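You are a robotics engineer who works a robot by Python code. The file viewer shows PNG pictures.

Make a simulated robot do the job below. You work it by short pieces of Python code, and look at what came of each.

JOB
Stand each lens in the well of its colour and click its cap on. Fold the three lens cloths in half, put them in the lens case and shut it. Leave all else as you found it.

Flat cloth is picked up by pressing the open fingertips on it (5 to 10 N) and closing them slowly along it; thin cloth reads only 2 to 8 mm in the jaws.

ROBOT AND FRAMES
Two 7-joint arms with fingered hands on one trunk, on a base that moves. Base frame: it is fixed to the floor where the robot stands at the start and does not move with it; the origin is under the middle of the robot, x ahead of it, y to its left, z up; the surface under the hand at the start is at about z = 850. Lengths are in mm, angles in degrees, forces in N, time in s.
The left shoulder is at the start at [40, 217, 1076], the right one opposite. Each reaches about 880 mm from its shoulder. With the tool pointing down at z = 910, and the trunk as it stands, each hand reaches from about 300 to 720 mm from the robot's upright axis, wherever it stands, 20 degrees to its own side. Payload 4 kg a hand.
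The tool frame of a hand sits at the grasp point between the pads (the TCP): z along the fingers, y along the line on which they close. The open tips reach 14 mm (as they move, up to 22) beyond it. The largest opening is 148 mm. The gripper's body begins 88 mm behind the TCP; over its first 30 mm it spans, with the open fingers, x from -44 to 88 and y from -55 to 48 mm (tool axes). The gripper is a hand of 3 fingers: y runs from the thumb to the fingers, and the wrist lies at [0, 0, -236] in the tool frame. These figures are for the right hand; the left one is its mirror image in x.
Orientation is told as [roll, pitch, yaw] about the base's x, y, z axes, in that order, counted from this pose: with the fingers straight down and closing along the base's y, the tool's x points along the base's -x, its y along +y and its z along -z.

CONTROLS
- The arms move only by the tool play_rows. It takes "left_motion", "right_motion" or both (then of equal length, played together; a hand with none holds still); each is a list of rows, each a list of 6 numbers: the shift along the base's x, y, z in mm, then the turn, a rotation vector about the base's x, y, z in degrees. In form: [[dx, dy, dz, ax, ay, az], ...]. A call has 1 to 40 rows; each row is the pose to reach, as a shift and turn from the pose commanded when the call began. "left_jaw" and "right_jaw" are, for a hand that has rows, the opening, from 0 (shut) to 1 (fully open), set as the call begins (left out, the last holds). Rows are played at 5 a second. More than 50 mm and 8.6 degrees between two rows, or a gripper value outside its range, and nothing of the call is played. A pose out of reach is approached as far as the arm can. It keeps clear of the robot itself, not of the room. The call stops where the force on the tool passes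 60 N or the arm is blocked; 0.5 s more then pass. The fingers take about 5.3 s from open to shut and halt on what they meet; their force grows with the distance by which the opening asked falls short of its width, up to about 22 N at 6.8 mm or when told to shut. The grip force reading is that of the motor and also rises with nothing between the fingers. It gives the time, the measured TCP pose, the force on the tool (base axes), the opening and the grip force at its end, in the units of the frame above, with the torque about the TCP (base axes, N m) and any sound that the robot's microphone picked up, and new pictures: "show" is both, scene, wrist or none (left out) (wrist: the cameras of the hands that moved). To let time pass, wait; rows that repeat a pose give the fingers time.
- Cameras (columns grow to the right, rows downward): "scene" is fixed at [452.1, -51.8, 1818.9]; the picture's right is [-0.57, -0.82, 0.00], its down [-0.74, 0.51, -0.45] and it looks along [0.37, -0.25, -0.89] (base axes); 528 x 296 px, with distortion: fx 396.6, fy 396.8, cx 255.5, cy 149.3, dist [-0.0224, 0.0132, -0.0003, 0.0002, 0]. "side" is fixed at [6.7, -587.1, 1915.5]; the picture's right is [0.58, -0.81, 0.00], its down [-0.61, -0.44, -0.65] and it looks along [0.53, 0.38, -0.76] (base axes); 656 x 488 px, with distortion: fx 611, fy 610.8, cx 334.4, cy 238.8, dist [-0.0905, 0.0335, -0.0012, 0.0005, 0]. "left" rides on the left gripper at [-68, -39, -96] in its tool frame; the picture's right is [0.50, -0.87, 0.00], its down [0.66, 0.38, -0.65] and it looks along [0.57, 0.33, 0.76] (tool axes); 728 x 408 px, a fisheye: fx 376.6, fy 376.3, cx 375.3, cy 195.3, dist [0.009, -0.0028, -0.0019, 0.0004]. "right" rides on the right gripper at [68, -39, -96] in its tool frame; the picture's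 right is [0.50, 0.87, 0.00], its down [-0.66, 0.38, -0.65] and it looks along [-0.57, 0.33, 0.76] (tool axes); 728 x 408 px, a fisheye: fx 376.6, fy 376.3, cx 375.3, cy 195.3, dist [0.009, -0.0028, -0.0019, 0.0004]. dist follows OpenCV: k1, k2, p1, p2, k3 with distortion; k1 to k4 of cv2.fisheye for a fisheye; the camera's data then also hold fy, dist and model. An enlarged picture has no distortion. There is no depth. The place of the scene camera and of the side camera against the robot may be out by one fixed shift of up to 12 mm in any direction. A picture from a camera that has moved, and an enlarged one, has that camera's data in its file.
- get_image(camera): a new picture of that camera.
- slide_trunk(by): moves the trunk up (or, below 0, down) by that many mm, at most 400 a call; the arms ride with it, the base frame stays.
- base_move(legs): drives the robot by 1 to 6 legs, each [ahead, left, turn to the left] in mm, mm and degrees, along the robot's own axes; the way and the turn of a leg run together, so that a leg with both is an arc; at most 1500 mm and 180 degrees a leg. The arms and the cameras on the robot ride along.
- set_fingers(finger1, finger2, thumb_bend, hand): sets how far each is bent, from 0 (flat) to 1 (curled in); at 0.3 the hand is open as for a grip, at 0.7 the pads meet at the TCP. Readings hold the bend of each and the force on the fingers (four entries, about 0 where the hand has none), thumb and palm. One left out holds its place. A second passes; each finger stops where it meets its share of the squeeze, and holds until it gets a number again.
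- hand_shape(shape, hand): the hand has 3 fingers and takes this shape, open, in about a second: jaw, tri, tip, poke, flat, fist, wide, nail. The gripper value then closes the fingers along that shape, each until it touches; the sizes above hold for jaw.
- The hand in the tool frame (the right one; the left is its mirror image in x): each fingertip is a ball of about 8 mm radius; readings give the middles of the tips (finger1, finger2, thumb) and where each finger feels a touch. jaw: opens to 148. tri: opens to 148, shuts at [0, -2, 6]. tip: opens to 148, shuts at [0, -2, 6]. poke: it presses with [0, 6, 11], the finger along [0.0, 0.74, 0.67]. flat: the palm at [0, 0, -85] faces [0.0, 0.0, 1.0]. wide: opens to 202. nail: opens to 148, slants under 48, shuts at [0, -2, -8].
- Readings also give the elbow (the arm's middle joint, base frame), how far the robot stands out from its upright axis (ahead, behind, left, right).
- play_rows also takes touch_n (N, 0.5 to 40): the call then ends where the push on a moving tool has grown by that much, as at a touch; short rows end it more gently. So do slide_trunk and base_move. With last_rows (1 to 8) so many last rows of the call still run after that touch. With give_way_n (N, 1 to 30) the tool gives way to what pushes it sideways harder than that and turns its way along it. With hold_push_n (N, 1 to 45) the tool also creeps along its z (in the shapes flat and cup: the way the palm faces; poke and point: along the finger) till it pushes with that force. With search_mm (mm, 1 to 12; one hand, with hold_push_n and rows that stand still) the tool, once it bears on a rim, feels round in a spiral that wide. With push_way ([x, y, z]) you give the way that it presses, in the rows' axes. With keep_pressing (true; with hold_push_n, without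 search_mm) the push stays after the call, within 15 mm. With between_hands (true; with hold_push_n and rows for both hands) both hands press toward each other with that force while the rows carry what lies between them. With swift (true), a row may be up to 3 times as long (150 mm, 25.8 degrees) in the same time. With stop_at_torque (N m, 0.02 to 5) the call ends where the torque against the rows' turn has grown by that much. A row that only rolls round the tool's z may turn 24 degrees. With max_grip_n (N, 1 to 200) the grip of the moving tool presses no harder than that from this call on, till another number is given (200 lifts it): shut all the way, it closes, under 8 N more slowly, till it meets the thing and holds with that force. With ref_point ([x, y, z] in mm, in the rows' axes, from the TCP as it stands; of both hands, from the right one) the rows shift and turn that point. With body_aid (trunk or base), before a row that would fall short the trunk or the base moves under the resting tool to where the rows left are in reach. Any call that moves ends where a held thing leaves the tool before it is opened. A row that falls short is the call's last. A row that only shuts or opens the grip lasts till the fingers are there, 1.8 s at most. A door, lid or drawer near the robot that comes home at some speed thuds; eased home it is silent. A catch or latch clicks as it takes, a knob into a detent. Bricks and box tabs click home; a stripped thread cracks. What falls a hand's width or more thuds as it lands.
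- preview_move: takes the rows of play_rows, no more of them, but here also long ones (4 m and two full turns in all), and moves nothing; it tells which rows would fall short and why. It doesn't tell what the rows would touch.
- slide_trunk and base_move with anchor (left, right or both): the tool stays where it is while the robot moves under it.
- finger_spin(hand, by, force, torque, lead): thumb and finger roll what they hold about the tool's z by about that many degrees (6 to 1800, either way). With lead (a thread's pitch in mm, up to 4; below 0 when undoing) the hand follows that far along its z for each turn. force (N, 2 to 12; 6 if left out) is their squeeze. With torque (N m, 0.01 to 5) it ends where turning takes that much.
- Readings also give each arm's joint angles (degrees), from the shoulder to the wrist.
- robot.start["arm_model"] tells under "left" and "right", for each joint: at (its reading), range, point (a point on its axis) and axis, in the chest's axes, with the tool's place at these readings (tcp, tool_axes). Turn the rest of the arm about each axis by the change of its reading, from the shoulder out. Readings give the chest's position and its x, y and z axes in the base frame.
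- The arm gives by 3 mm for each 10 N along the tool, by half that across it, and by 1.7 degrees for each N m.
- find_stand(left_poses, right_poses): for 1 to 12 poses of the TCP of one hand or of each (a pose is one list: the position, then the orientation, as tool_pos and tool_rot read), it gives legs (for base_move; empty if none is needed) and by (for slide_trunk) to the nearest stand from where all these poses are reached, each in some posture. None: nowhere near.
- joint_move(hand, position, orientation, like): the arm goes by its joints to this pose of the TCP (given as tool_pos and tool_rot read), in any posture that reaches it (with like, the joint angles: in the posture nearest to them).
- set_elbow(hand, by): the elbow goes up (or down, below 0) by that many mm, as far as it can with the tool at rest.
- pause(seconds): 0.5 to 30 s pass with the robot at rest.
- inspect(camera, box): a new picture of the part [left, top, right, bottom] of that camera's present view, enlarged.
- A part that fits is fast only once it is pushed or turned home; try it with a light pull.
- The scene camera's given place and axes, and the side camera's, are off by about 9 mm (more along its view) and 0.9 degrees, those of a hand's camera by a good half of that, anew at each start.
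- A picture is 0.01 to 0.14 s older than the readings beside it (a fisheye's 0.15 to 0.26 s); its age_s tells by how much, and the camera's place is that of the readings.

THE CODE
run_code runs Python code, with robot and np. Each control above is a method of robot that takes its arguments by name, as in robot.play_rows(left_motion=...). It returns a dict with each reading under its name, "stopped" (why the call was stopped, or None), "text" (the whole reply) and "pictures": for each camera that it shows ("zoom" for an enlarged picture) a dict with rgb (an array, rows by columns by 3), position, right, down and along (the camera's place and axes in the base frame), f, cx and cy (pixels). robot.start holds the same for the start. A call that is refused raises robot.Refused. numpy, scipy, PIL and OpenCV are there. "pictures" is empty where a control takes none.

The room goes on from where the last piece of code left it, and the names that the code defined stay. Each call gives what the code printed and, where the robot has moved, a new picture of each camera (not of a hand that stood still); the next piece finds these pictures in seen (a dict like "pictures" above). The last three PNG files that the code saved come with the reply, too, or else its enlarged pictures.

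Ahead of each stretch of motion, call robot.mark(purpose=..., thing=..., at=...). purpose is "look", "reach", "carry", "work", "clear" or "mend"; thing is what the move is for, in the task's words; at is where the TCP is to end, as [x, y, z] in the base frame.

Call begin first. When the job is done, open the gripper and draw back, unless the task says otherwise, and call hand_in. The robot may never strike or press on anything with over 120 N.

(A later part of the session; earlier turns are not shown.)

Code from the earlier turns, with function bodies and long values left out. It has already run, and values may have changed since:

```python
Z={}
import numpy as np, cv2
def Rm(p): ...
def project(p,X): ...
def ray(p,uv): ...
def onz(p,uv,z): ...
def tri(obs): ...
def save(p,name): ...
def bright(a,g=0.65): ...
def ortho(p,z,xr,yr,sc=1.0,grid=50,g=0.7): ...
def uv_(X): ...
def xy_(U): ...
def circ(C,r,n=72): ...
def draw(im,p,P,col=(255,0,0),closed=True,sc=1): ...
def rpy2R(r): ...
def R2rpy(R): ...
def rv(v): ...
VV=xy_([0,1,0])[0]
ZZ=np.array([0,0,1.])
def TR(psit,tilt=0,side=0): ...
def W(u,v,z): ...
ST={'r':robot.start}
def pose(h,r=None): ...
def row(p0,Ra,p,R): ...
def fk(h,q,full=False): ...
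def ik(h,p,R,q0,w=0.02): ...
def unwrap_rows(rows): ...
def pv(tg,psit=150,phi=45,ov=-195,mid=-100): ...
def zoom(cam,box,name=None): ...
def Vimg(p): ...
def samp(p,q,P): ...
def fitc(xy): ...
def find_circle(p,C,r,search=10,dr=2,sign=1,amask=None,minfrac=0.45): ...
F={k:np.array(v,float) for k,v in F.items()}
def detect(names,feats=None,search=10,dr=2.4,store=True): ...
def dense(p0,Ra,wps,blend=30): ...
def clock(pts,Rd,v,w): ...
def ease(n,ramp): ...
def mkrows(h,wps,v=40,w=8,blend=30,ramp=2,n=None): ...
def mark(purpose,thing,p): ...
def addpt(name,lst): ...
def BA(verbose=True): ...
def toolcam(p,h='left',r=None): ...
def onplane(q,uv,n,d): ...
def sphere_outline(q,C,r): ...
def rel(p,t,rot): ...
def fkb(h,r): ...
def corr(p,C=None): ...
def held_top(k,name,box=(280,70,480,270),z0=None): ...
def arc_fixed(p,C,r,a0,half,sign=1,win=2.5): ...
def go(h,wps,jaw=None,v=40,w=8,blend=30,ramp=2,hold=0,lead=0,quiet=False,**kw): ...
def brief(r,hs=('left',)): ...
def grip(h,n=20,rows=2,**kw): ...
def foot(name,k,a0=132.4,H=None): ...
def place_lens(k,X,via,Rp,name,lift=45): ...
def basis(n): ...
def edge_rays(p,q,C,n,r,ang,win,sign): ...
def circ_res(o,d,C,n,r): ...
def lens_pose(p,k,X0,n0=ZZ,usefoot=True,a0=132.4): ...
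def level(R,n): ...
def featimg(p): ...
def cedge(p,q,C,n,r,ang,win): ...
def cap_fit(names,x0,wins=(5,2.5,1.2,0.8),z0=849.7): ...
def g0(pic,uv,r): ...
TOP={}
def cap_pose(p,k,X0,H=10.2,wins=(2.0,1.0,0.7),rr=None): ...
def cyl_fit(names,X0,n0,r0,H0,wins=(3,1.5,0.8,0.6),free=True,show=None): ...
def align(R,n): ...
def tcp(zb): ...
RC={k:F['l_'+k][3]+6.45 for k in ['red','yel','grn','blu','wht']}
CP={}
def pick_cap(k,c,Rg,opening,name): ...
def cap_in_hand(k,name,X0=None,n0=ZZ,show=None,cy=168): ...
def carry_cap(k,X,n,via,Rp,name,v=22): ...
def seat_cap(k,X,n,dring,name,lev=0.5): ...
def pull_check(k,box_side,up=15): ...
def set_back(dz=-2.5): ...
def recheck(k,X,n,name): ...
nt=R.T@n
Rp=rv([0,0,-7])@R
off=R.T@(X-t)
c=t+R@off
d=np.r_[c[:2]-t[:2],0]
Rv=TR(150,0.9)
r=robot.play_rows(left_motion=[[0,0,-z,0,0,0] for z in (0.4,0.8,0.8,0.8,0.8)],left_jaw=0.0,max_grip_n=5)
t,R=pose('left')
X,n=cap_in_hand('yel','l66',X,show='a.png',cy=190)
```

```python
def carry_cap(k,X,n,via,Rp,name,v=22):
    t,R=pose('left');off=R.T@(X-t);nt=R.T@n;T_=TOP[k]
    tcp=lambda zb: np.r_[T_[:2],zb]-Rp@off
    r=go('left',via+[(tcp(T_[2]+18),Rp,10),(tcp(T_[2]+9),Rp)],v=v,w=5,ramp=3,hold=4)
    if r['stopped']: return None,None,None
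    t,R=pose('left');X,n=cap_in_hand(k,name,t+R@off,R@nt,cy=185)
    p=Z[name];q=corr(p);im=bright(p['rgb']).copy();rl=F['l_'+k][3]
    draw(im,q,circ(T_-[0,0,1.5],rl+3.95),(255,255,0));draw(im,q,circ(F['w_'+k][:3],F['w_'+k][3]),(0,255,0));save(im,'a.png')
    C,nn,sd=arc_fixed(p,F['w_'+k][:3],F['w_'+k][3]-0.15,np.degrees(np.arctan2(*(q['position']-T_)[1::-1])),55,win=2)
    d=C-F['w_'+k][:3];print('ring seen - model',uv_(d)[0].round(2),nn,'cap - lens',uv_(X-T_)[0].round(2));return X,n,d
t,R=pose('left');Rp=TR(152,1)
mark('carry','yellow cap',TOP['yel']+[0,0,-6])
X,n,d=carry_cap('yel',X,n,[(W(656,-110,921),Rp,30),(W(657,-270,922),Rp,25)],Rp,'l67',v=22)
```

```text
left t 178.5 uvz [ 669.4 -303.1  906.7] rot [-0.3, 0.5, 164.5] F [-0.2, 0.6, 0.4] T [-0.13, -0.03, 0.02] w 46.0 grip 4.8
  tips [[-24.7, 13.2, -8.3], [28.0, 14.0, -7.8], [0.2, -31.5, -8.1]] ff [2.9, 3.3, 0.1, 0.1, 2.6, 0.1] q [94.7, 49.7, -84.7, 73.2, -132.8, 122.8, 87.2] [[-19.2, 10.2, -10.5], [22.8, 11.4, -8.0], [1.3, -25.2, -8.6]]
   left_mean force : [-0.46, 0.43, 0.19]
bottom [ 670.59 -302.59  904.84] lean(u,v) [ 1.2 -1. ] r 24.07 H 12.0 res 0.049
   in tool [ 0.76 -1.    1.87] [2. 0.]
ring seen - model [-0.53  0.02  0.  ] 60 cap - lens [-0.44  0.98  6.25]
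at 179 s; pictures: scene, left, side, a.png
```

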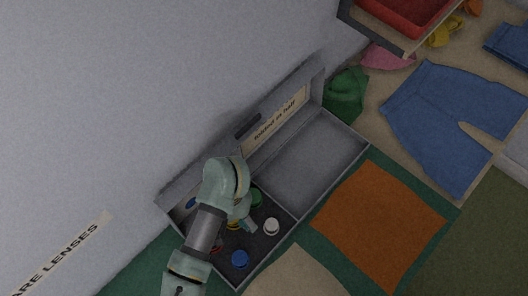

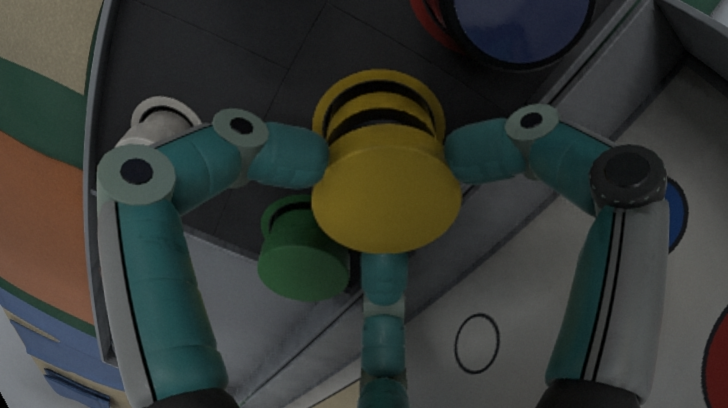

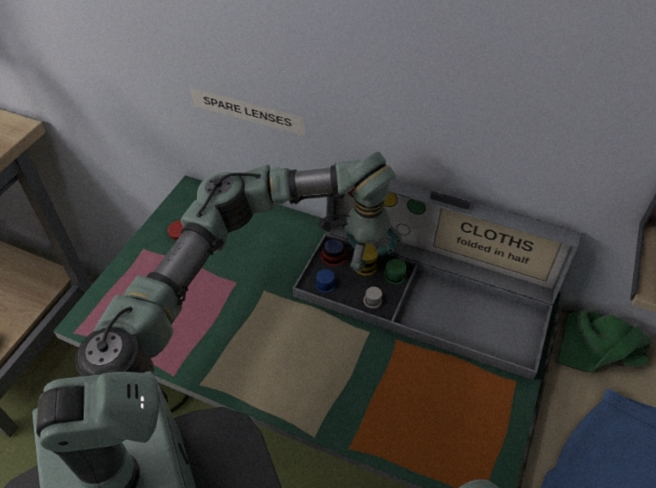

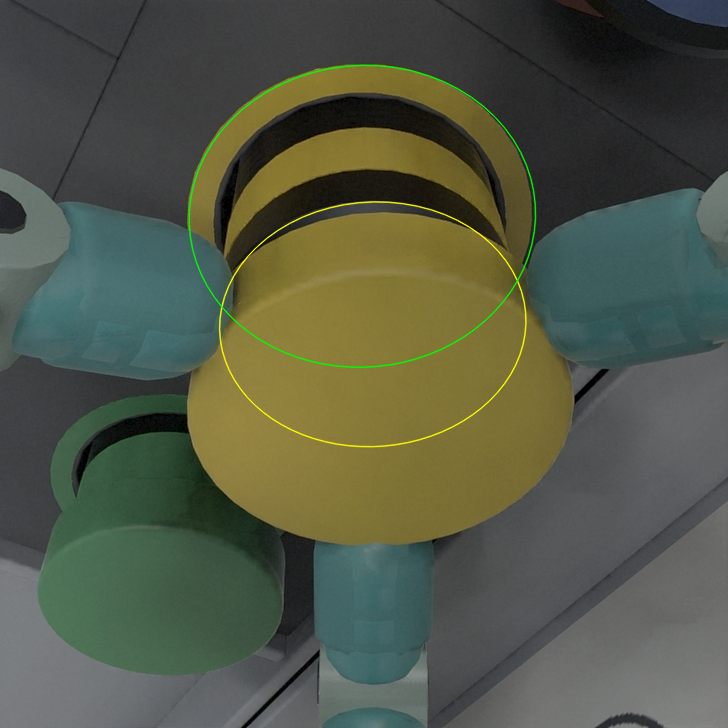

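```python
ok=seat_cap('yel',X,n,d,'yellow cap',lev=0.8);print(ok)
if ok: pull_check('yel',[332,228,402,288],up=16)
```

```text
STOPPED stopped in row 8 (left hand): the force on the tool changed by as much as was asked; the commanded pose now lies on the row's line, as far along as the tool got
left t 180.7 uvz [ 669.4 -304.2  892.5] rot [-0.4, 1.5, 164.6] F [-0.8, 0.1, 1.2] T [-0.04, -0.05, 0.01] w 46.0 grip 4.8
  tips [[-24.7, 13.2, -8.3], [27.0, 14.1, -7.9], [0.2, -31.5, -8.1]] ff [3.0, 3.2, 0.0, 0.0, 2.8, 0.0] q [92.5, 50.3, -83.5, 75.0, -133.2, 120.3, 89.6] [[-18.6, 10.1, -9.9], [21.8, 11.0, -9.1], [-0.1, -24.5, -9.6]]
depth 7.9
left t 182.8 uvz [ 668.7 -304.4  887.7] rot [-0.3, 1.9, 164.7] F [-0.3, 1.4, 17.1] T [0.08, -0.11, 0.03] w 43.6 grip 13.1
  tips [[-24.5, 11.6, -11.4], [26.0, 13.3, -10.0], [0.7, -30.3, -8.9]] ff [12.2, 12.1, 0.0, 0.0, 13.2, 0.0] q [91.5, 50.4, -83.1, 75.1, -133.2, 119.3, 90.3] [[-19.6, 8.9, -11.0], [22.5, 10.2, -10.3], [0.3, -25.7, -8.8]]
   heard : snap
True
left t 183.9 uvz [ 669.2 -304.   894.1] rot [-0.4, 1.5, 164.6] F [-0.8, -0.1, -1.7] T [-0.01, -0.03, -0.01] w 41.9 grip 13.7
  tips [[-25.0, 11.7, -8.4], [26.2, 13.0, -9.2], [-0.1, -30.1, -7.6]] ff [9.4, 9.9, 0.0, 0.0, 9.3, 0.0] q [92.8, 50.3, -83.7, 74.9, -133.1, 120.6, 89.5] [[-20.1, 9.6, -10.0], [22.0, 11.5, -9.1], [0.5, -25.2, -8.7]]
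at 184 s; pictures: scene, left, side, a.png
```

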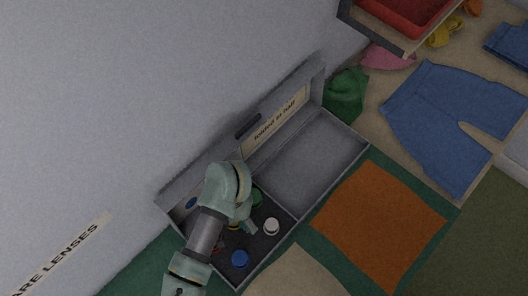

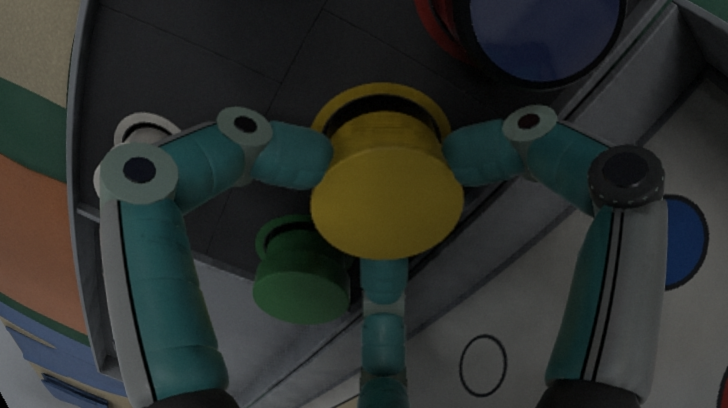

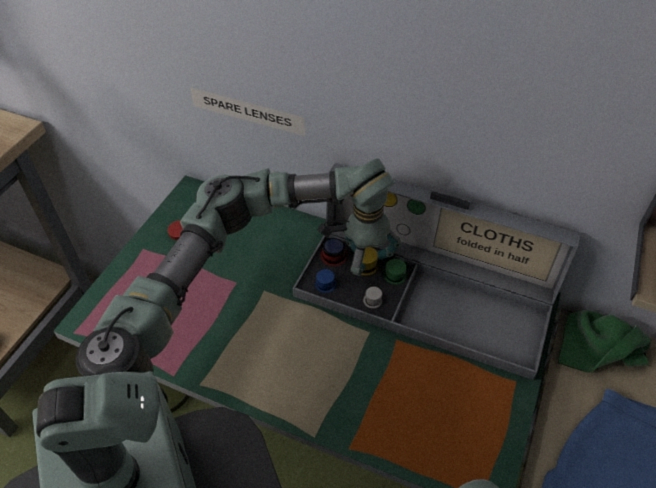

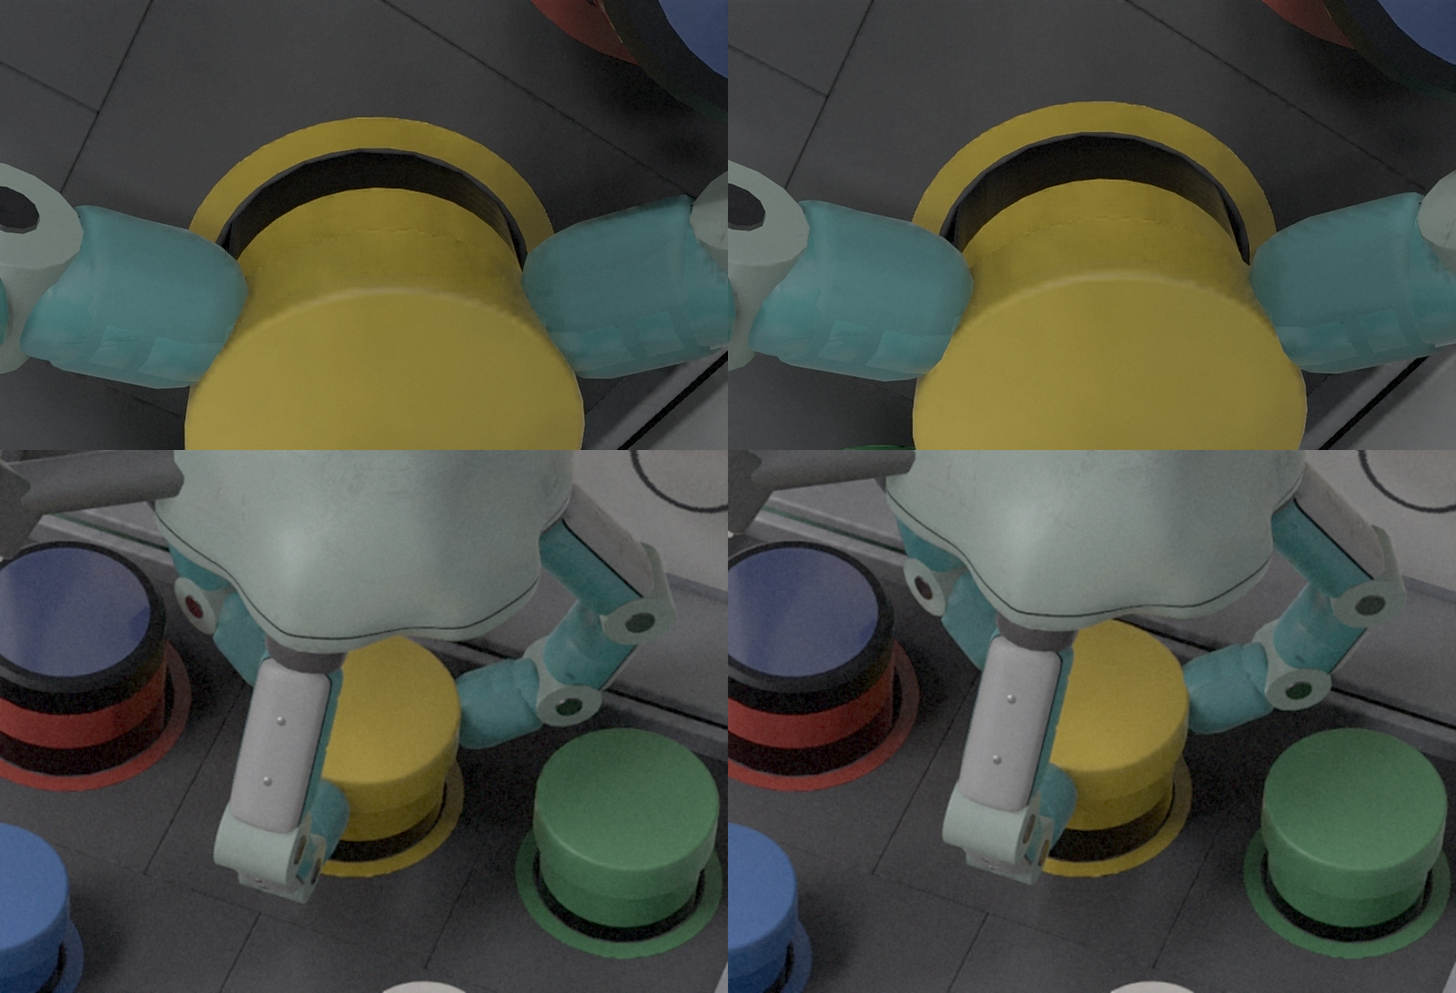

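```python
set_back(-3)
t,R=pose('left');c=CP['red']
mark('reach','red cap',[c[0],c[1],852])
r=go('left',[(t+[0,0,36],R,14),(W(645,-130,925),TR(150),50),(np.r_[c[:2],910]-VV*30,TR(150),25),(np.r_[c[:2],876],TR(150))],jaw=55,lead=1,v=42,hold=4)
zoom('left',[280,55,480,255],'l68');Xc,_,_,_=cyl_fit(['l68'],c,ZZ,RC['red'],12,wins=(1.5,0.8,0.6),free=False)
```

```text
left t 189.7 uvz [607.4 144.8 875.2] rot [0.3, -0.1, 162.3] F [-0.5, -0.3, 0.0] T [0.04, -0.08, 0.02] w 54.8 grip 0.0
  tips [[-31.4, 18.6, -3.9], [30.4, 17.8, -4.8], [-0.3, -36.3, -3.2]] ff [0.0, 0.0, 0.1, 0.0, 0.0, 0.1] q [101.8, 108.5, -89.8, 93.3, -137.9, 126.9, 43.5] 
   left_mean force : [-0.19, -0.07, -0.1]
bottom [606.54 143.87 848.39] lean(u,v) [-0.3  0. ] r 26.97 H 12.0 res 0.048
at 190 s; pictures: scene, left, side, 285_zoom.png
```

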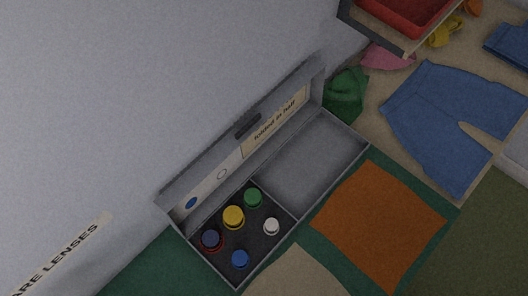

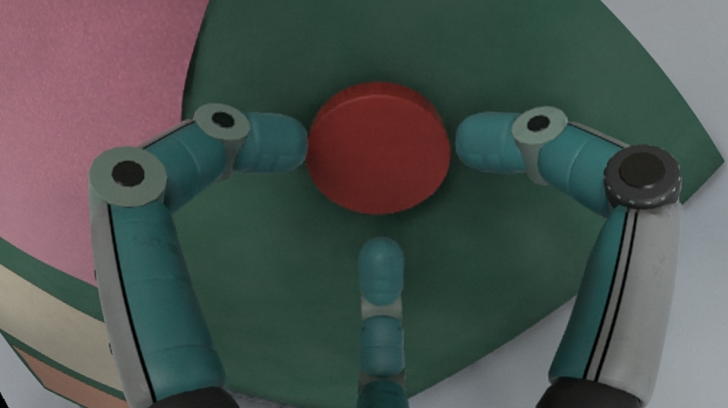

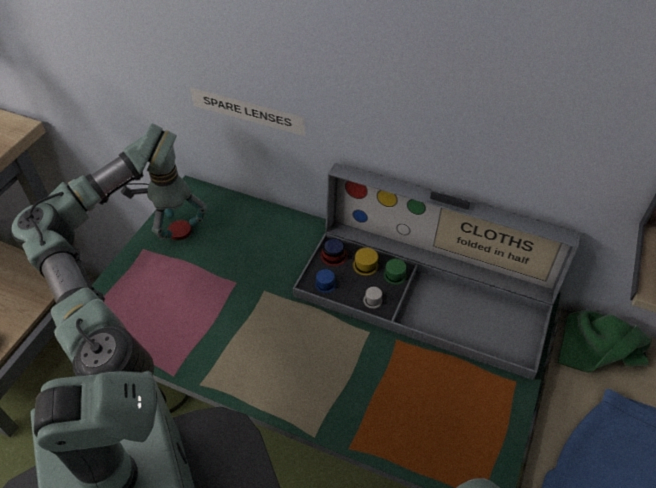

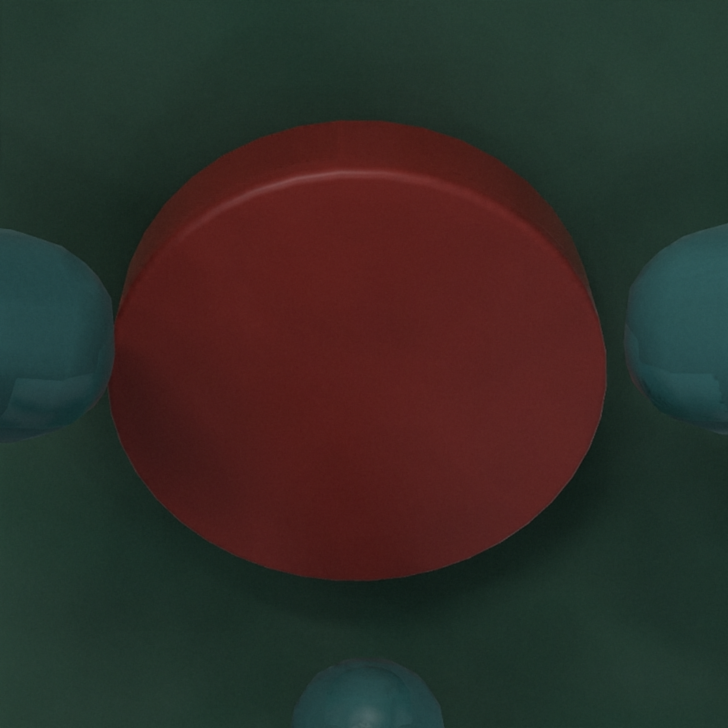

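```python
c=Xc+W(0.3,0.3,0)
r=go('left',[(np.r_[c[:2],869],TR(150),2),(np.r_[c[:2],850],TR(150))],v=4,ramp=1,touch_n=3.5)
if pose('left')[0][2]<857:
    r=robot.play_rows(left_motion=[[0,0,-z,0,0,0] for z in (1.6,2.8,3.4,3.6,3.6,3.6)],left_jaw=0.0,max_grip_n=5);ST['r']=r;brief(r)
    t,R=pose('left');X,n=cap_in_hand('red','l69',Xc,show='a.png',cy=190)
    print('tips below cap top',(12-(t+np.array(r['left_fingertips'])@R.T-X)@n).round(1))
```

```text
STOPPED stopped in row 8 (left hand): the force on the tool changed by as much as was asked; the commanded pose now lies on the row's line, as far along as the tool got
left t 191.9 uvz [606.8 144.4 855.4] rot [-0.2, 0.0, 162.3] F [-0.5, 0.1, 0.1] T [-0.04, -0.09, 0.0] w 54.4 grip 0.1
  tips [[-31.4, 18.6, -3.9], [30.4, 17.8, -4.8], [-0.7, -35.0, -3.9]] ff [0.0, 0.1, 0.0, 0.0, 0.2, 0.0] q [103.3, 109.2, -94.2, 94.3, -136.1, 122.1, 46.8] 
left t 193.1 uvz [606.5 144.6 853.2] rot [-0.4, 0.0, 162.3] F [0.0, 1.3, 3.6] T [0.06, -0.06, 0.01] w 50.5 grip 4.7
  tips [[-28.4, 16.0, -7.2], [29.4, 15.5, -6.7], [0.5, -34.7, -4.7]] ff [3.8, 3.7, 0.0, 0.0, 7.0, 0.1] q [103.4, 109.3, -94.7, 94.5, -136.0, 121.5, 47.2] [[-22.9, 13.3, -7.0], [23.3, 12.8, -6.4], [0.4, -29.9, -1.3]]
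   left_mean force : [-0.19, 1.28, 3.71]
bottom [605.95 145.65 848.45] lean(u,v) [-0.5  0.3] r 26.97 H 12.0 res 0.047
   in tool [-0.99 -0.57  4.75] [-0.6 -0.4]
tips below cap top [-0.1  1.   2.3]
at 193 s; pictures: scene, left, side, a.png
```

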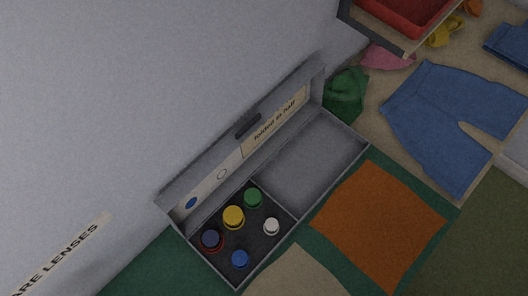

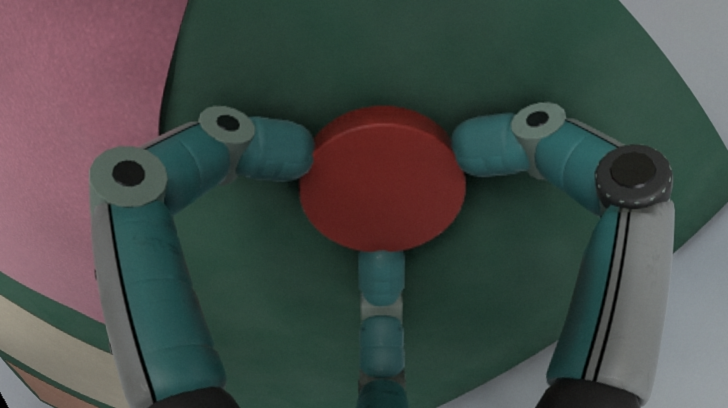

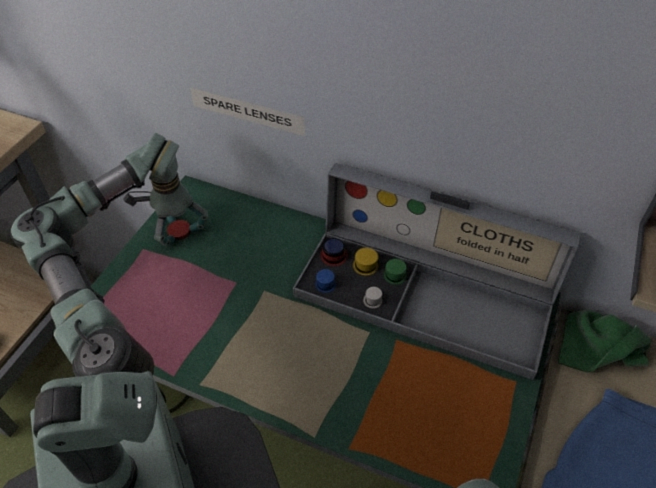

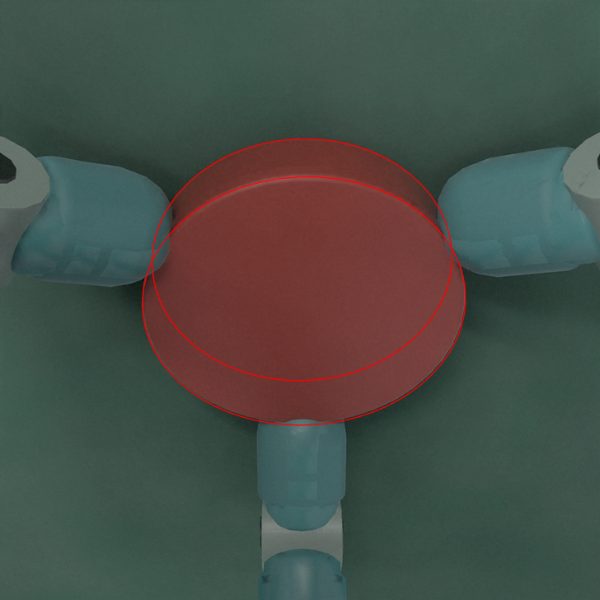

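```python
def tip_world(): 
    t,R=pose('left');return t+np.array(ST['r']['left_fingertips'],float)@R.T
t,R=pose('left');Pw=tip_world();ax=Pw[0]-Pw[1];ax[2]=0;ax/=np.linalg.norm(ax);m=(Pw[0]+Pw[1])/2
if (rv(ax*2)@(m-Pw[2]))[2]>(m-Pw[2])[2]: ax=-ax
rows=[[0,0,1.5,0,0,0]]
for a,dz in ((1.2,0.8),(2.3,-0.3),(2.3,-0.9),(2.3,-0.9)):
    d=Pw[2]+rv(ax*a)@(t-Pw[2])-t+[0,0,dz];rows.append([float(x) for x in np.r_[d,ax*a]])
r=robot.play_rows(left_motion=rows,left_jaw=54/148.);ST['r']=r;brief(r)
t,R=pose('left');X,n=cap_in_hand('red','l70',X,cy=190)
print('tips below cap top',(12-(tip_world()-X)@n).round(1),'radial gap',(np.linalg.norm(tip_world()[:,:2]-X[:2],axis=1)-RC['red']-6.8).round(1))
```

```text
left t 194.7 uvz [606.3 143.3 854.3] rot [-2.3, 0.2, 162.2] F [-1.2, 0.7, 11.0] T [-0.18, -0.01, 0.01] w 52.9 grip 0.0
  tips [[-30.4, 15.6, -4.8], [29.4, 16.5, -5.2], [-0.2, -36.4, -4.5]] ff [4.8, 4.9, 0.0, 0.0, 2.3, 0.0] q [103.0, 109.3, -94.6, 96.1, -137.2, 121.0, 48.8] [[-23.9, 18.0, 1.6], [23.6, 18.1, 3.1], [-0.9, -32.1, 2.3]]
bottom [605.9  144.83 848.41] lean(u,v) [-0.2  0.1] r 26.97 H 12.0 res 0.049
   in tool [-1.14 -0.83  5.93] [-0.  -2.3]
tips below cap top [1.9 1.6 0.2] radial gap [0.  1.5 1.4]
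at 195 s; pictures: scene, side, 292_zoom.png
```

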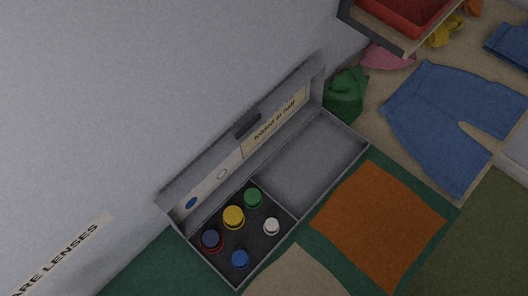

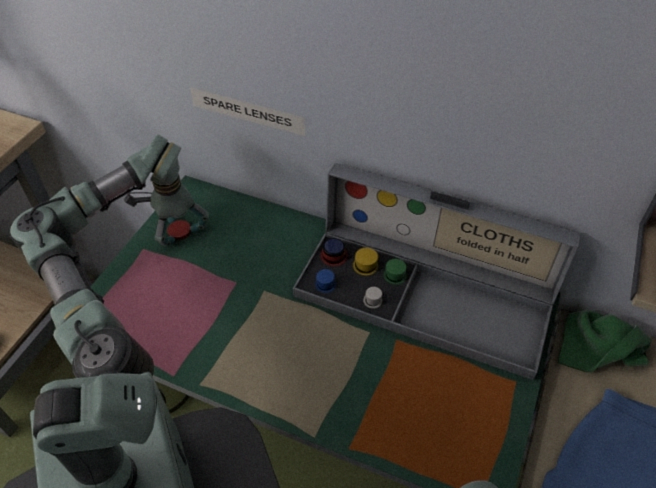

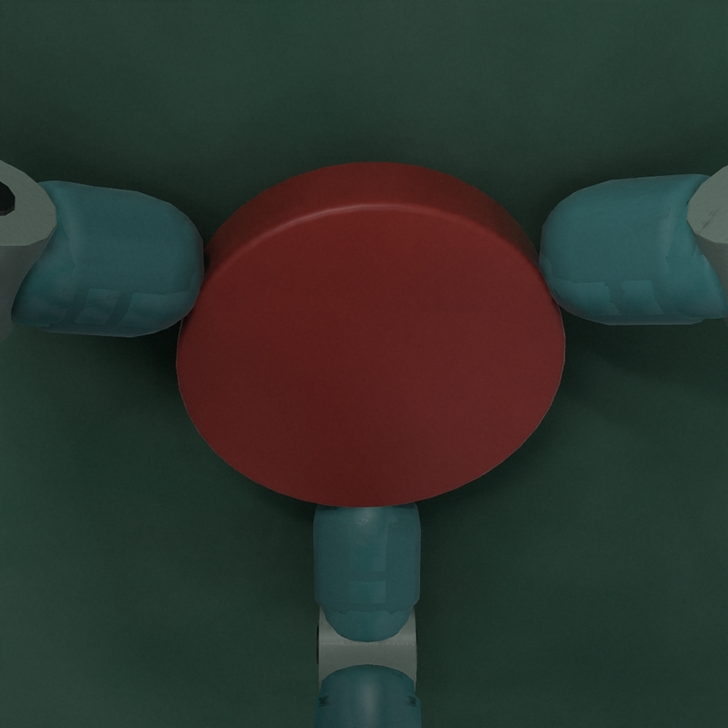

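```python
r=robot.play_rows(left_motion=[[0,0,0]+list(-ax*0.5)]+[[0,0,-0.2]+list(-ax*0.9)]*5,left_jaw=0.0,max_grip_n=5);ST['r']=r;brief(r)
t,R=pose('left');X,n=cap_in_hand('red','l71',X,show='a.png',cy=190)
print('tips below cap top',(12-(tip_world()-X)@n).round(1))
```

```text
left t 196.0 uvz [606.6 143.3 852.6] rot [-1.4, 0.1, 162.1] F [-0.6, -0.6, 8.1] T [-0.19, -0.06, 0.01] w 51.4 grip 4.5
  tips [[-29.5, 15.6, -6.9], [29.5, 15.7, -6.1], [-1.0, -33.2, -6.2]] ff [7.0, 7.1, 0.1, 0.0, 3.1, 0.1] q [103.1, 109.3, -94.8, 95.4, -136.4, 120.8, 48.2] [[-23.2, 16.2, -1.4], [21.8, 15.7, -2.1], [-0.3, -26.9, -6.0]]
   left_mean force : [-1.12, -0.48, 8.01]
bottom [605.72 143.8  848.22] lean(u,v) [-0.3 -0. ] r 26.97 H 12.0 res 0.05
   in tool [-1.05  0.11  4.38] [-0.2 -1.2]
tips below cap top [1.  1.9 0.7]
at 196 s; pictures: scene, side, a.png
```

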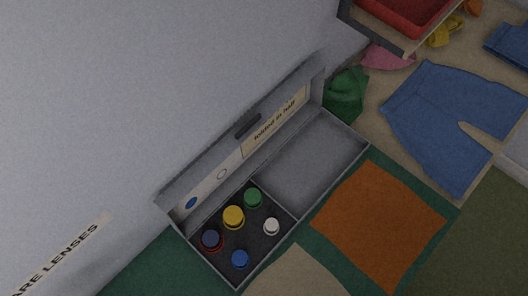

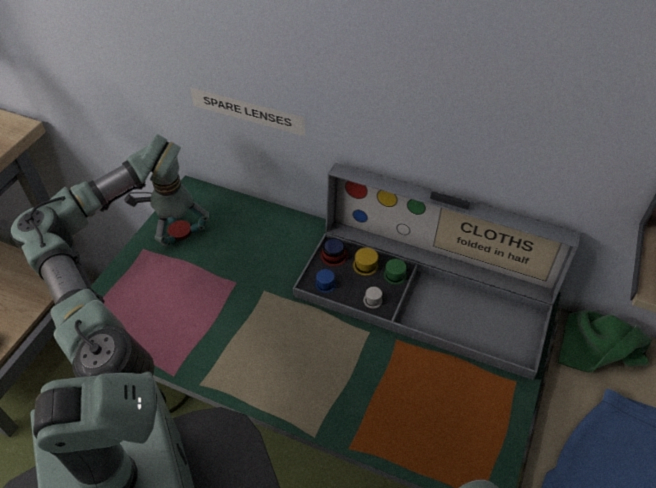

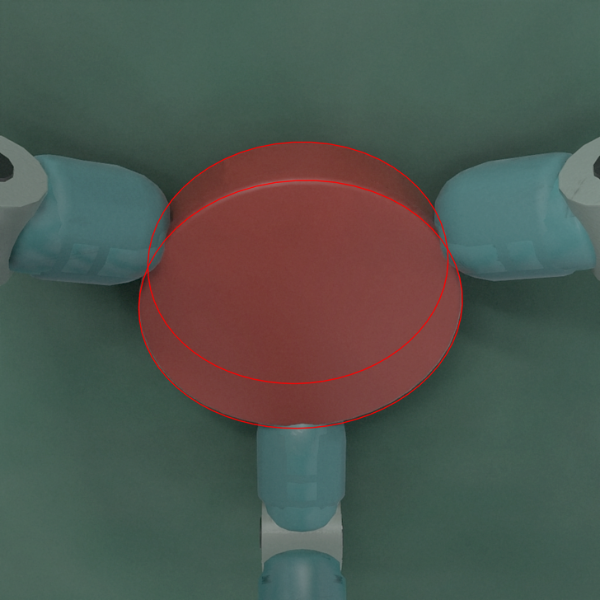

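```python
t,R=pose('left');off=R.T@(X-t);nt=R.T@n;Rp=rv([0,0,2])@R
mark('carry','red cap',TOP['red']+[0,0,-3])
r=go('left',[(t+[0,0,14],R,8),(W(655,-95,868),Rp)],v=22,ramp=3,hold=1)
if not r['stopped']:
    t,R=pose('left');X,n=cap_in_hand('red','l72',t+R@off,R@nt,show='a.png',cy=190)
    print('tips below cap top',(12-(tip_world()-X)@n).round(1))
```

```text
left t 199.8 uvz [655.3 -93.8 864.4] rot [-1.5, 0.3, 164.4] F [-0.5, 0.5, -0.1] T [-0.1, -0.07, 0.0] w 51.8 grip 5.1
  tips [[-29.3, 15.8, -5.7], [27.5, 16.7, -5.7], [0.2, -33.1, -5.0]] ff [4.4, 4.2, 0.0, 0.0, 2.8, 0.0] q [104.2, 79.7, -102.2, 94.7, -125.5, 112.2, 84.0] [[-23.2, 12.9, -5.8], [23.3, 14.4, -6.0], [-0.7, -27.3, -4.9]]
bottom [654.44 -92.82 859.15] lean(u,v) [-0.3 -0.2] r 26.97 H 12.0 res 0.047
   in tool [-1.29 -0.32  5.25] [ 0.1 -1.1]
tips below cap top [1.4 1.3 1.1]
at 200 s; pictures: scene, left, side, a.png
```

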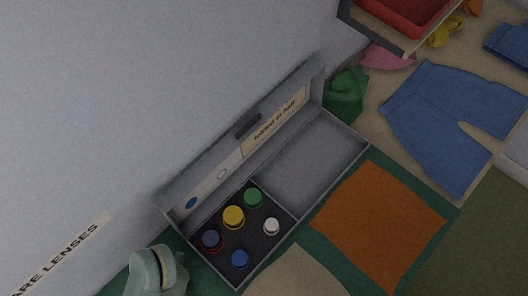

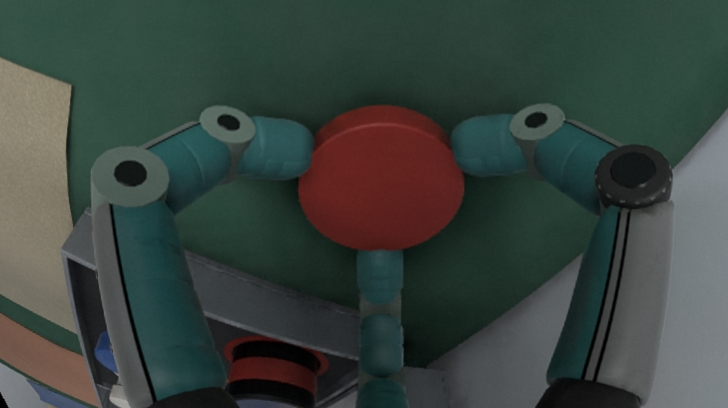

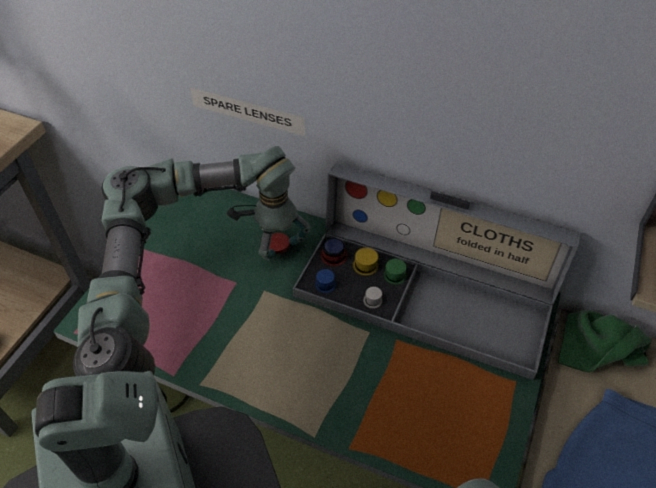

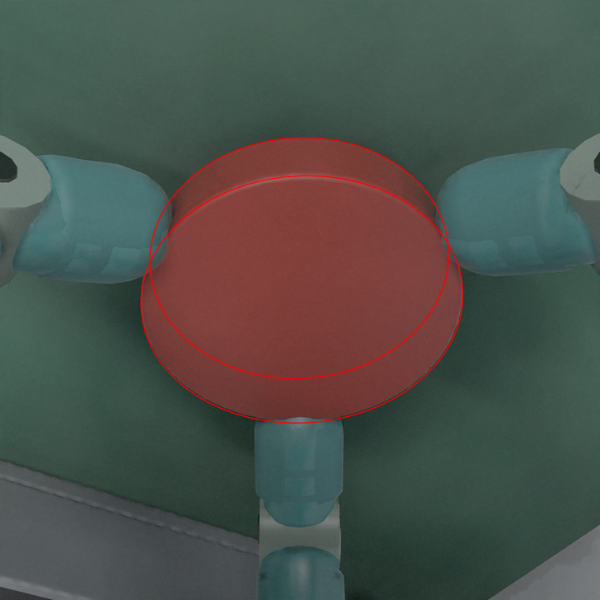

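```python
Rp=level(R,n)
X,n,d=carry_cap('red',X,n,[(W(657,-100,927),Rp,35),(W(659,-205,927),Rp,15)],Rp,'l73',v=18)
```

```text
left t 203.5 uvz [ 669.7 -229.1  917.5] rot [-1.0, 0.0, 164.4] F [-0.3, 0.1, 0.0] T [-0.04, -0.04, 0.02] w 51.1 grip 4.8
  tips [[-28.0, 15.5, -7.2], [28.9, 16.8, -7.6], [0.2, -33.1, -5.0]] ff [5.3, 4.8, 0.1, 0.0, 3.5, 0.0] q [103.7, 59.7, -96.6, 81.1, -125.4, 119.2, 86.8] [[-22.6, 13.4, -5.6], [23.0, 12.6, -5.7], [-0.8, -27.3, -5.2]]
   left_mean force : [-0.41, 0.14, 0.0]
bottom [ 668.91 -228.07  912.35] lean(u,v) [0.5 1.8] r 26.97 H 12.0 res 0.047
   in tool [-1.2  -0.39  5.16] [-0.4 -2.9]
ring seen - model [-0.64  0.02  0.  ] 60 cap - lens [ 0.02 -0.68  9.36]
at 204 s; pictures: scene, left, side, a.png
```

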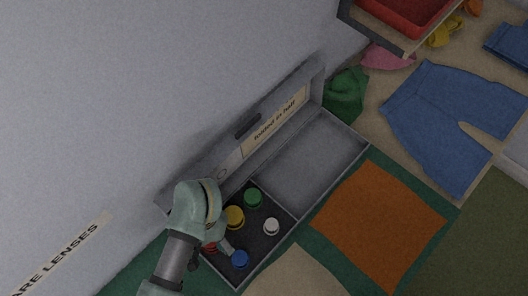

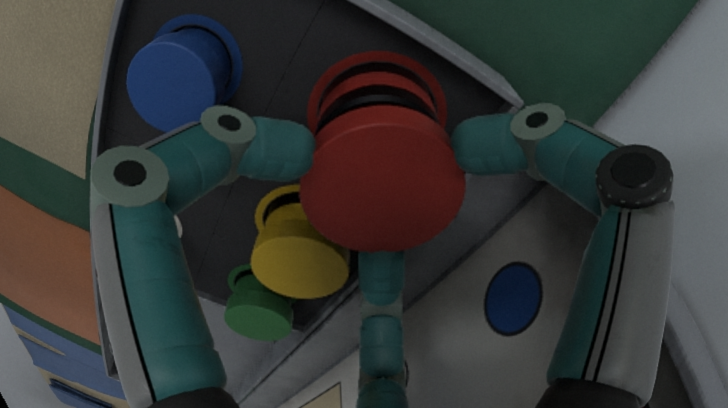

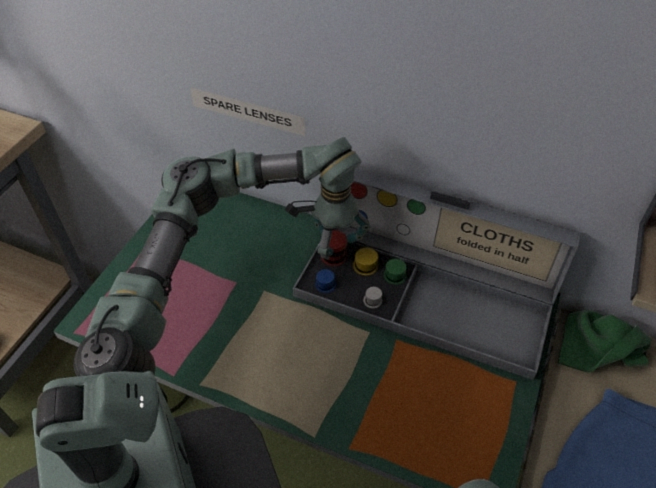

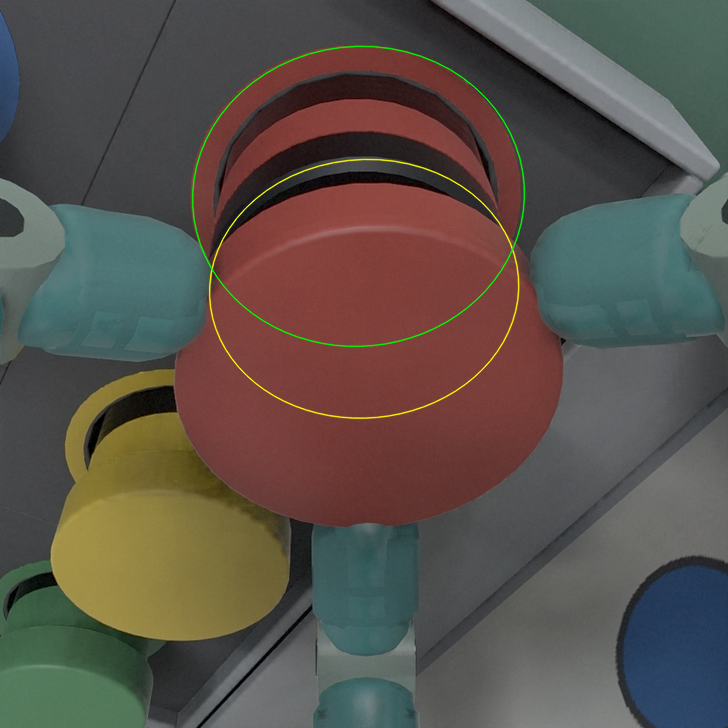

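```python
ok=seat_cap('red',X,n,d,'red cap',lev=0.5);print(ok)
if ok: pull_check('red',[302,215,372,275],up=16)
```

```text
STOPPED stopped in row 9 (left hand): the force on the tool changed by as much as was asked; the commanded pose now lies on the row's line, as far along as the tool got
left t 205.9 uvz [ 669.  -228.2  899.5] rot [-2.1, -0.3, 164.4] F [-0.2, 0.2, 1.9] T [-0.07, -0.02, 0.01] w 50.5 grip 4.6
  tips [[-28.0, 15.5, -7.2], [28.9, 16.8, -7.6], [0.2, -33.1, -5.0]] ff [5.2, 4.7, 0.0, 0.0, 3.5, 0.1] q [101.4, 59.8, -96.5, 82.0, -125.8, 117.4, 88.5] [[-22.7, 13.2, -9.1], [23.3, 13.0, -7.3], [0.3, -28.0, -7.0]]
depth 8.6
left t 208.1 uvz [ 668.6 -229.1  894.6] rot [-1.9, 0.1, 164.4] F [-1.2, 1.6, 16.1] T [-0.06, -0.01, 0.01] w 47.1 grip 13.3
  tips [[-27.7, 15.4, -8.6], [27.3, 15.4, -7.6], [0.4, -33.2, -5.5]] ff [14.1, 12.9, 0.0, 0.1, 13.0, 0.0] q [100.3, 59.8, -95.9, 82.0, -125.7, 116.2, 89.1] [[-23.7, 12.5, -9.0], [23.2, 11.9, -7.8], [-1.3, -28.2, -6.4]]
   heard : snap
True
left t 209.2 uvz [ 669.  -227.9  900.4] rot [-2.0, -0.3, 164.4] F [-0.4, -0.8, -2.5] T [-0.02, -0.12, 0.0] w 49.0 grip 13.3
  tips [[-27.3, 15.1, -8.3], [27.4, 14.4, -6.8], [0.0, -32.8, -4.9]] ff [11.1, 10.9, 0.0, 0.1, 9.7, 0.0] q [101.5, 59.9, -96.3, 82.1, -125.9, 117.7, 88.4] [[-22.7, 13.8, -9.2], [22.5, 11.8, -7.8], [-1.0, -27.9, -7.1]]
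at 209 s; pictures: scene, left, side, a.png
```

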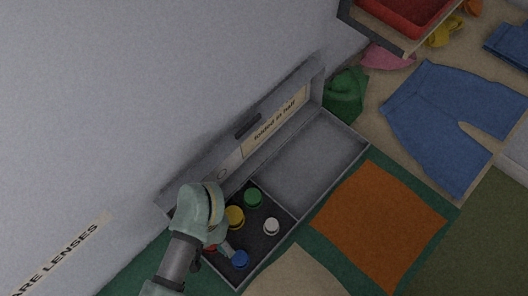

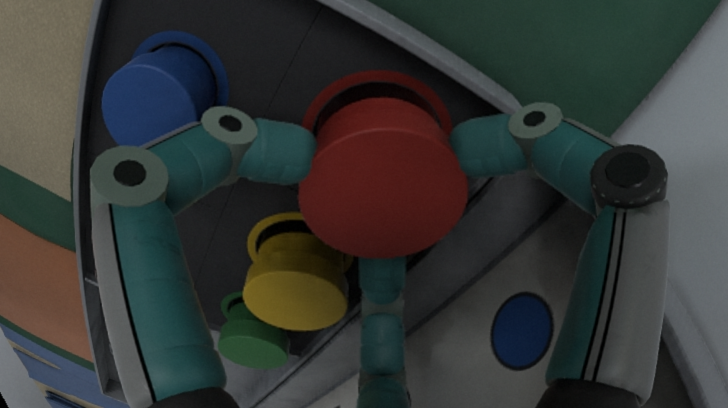

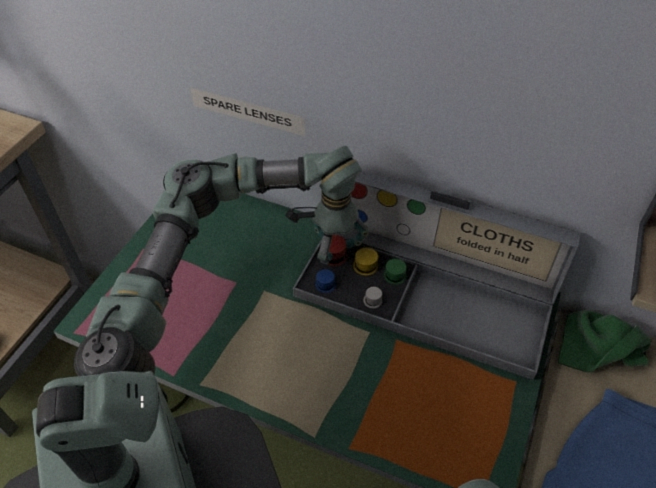

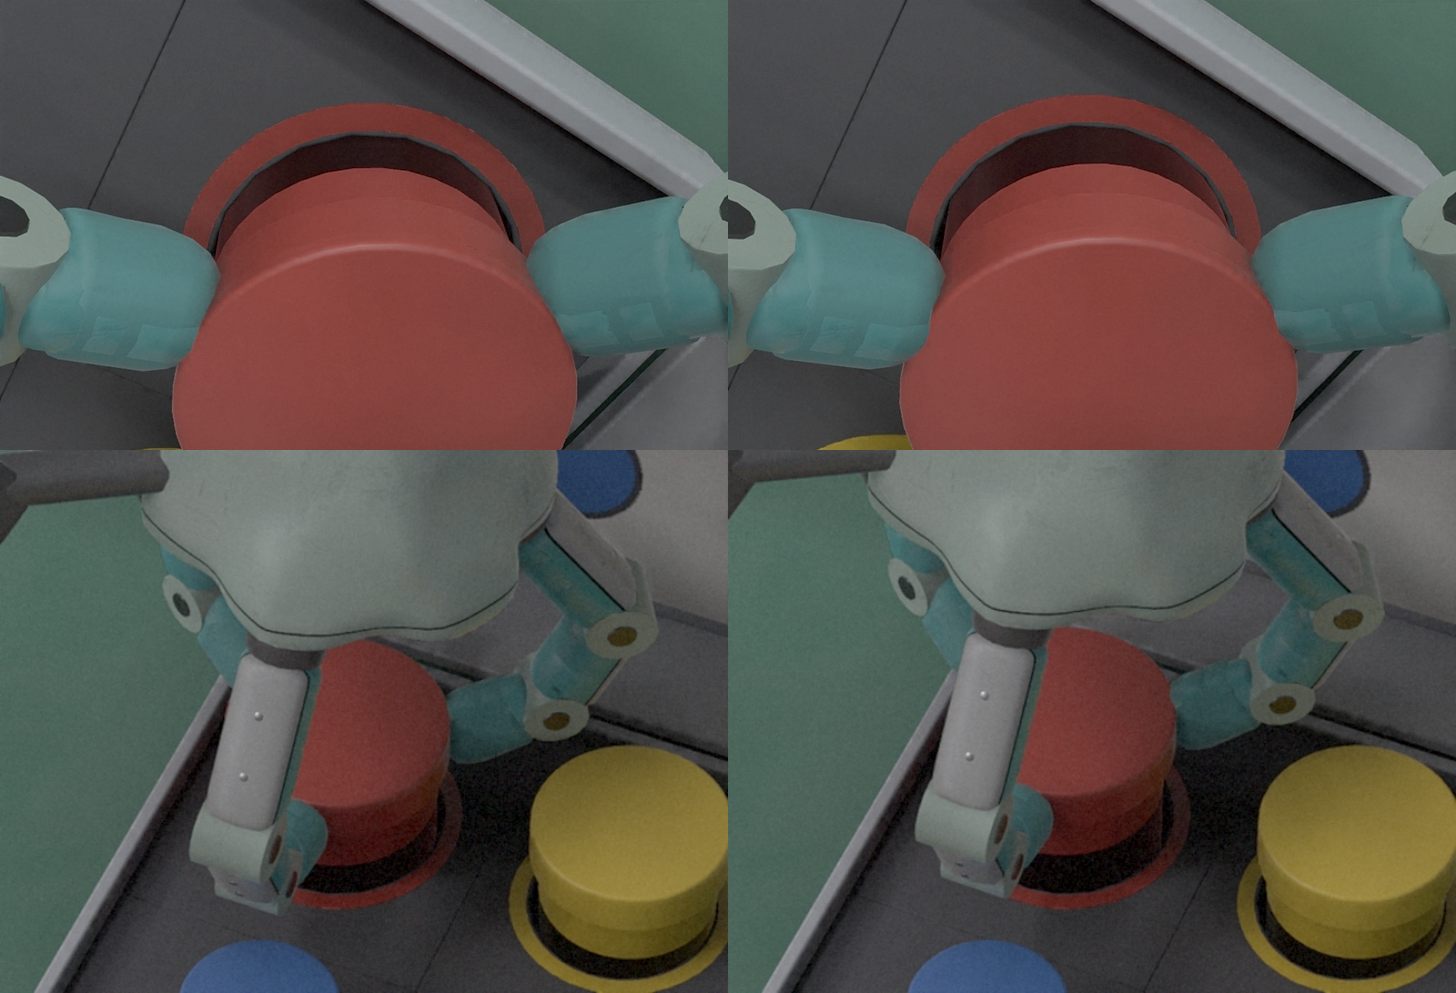

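```python
set_back(-2.5)
t,R=pose('left')
mark('clear','red lens',W(520,-215,985))
r=go('left',[(t+[0,0,38],R,16),(W(520,-215,985),TR(138))],jaw=59,lead=1,v=38)
zoom('scene',[190,185,290,275],'c11');save(bright(Z['c11']['rgb']),'a.png')
```

```text
left t 212.8 uvz [ 519.6 -214.2  985.7] rot [-0.2, 0.3, 150.6] F [-0.5, -0.2, -0.3] T [0.04, -0.07, 0.01] w 58.8 grip 0.0
  tips [[-32.2, 17.6, -2.0], [31.9, 17.6, -1.8], [0.3, -37.3, -0.6]] ff [0.0, 0.0, 0.0, 0.0, 0.1, 0.0] q [113.5, 66.5, -91.2, 114.3, -121.4, 131.8, 93.8]
at 213 s; pictures: scene, left, side, a.png
```

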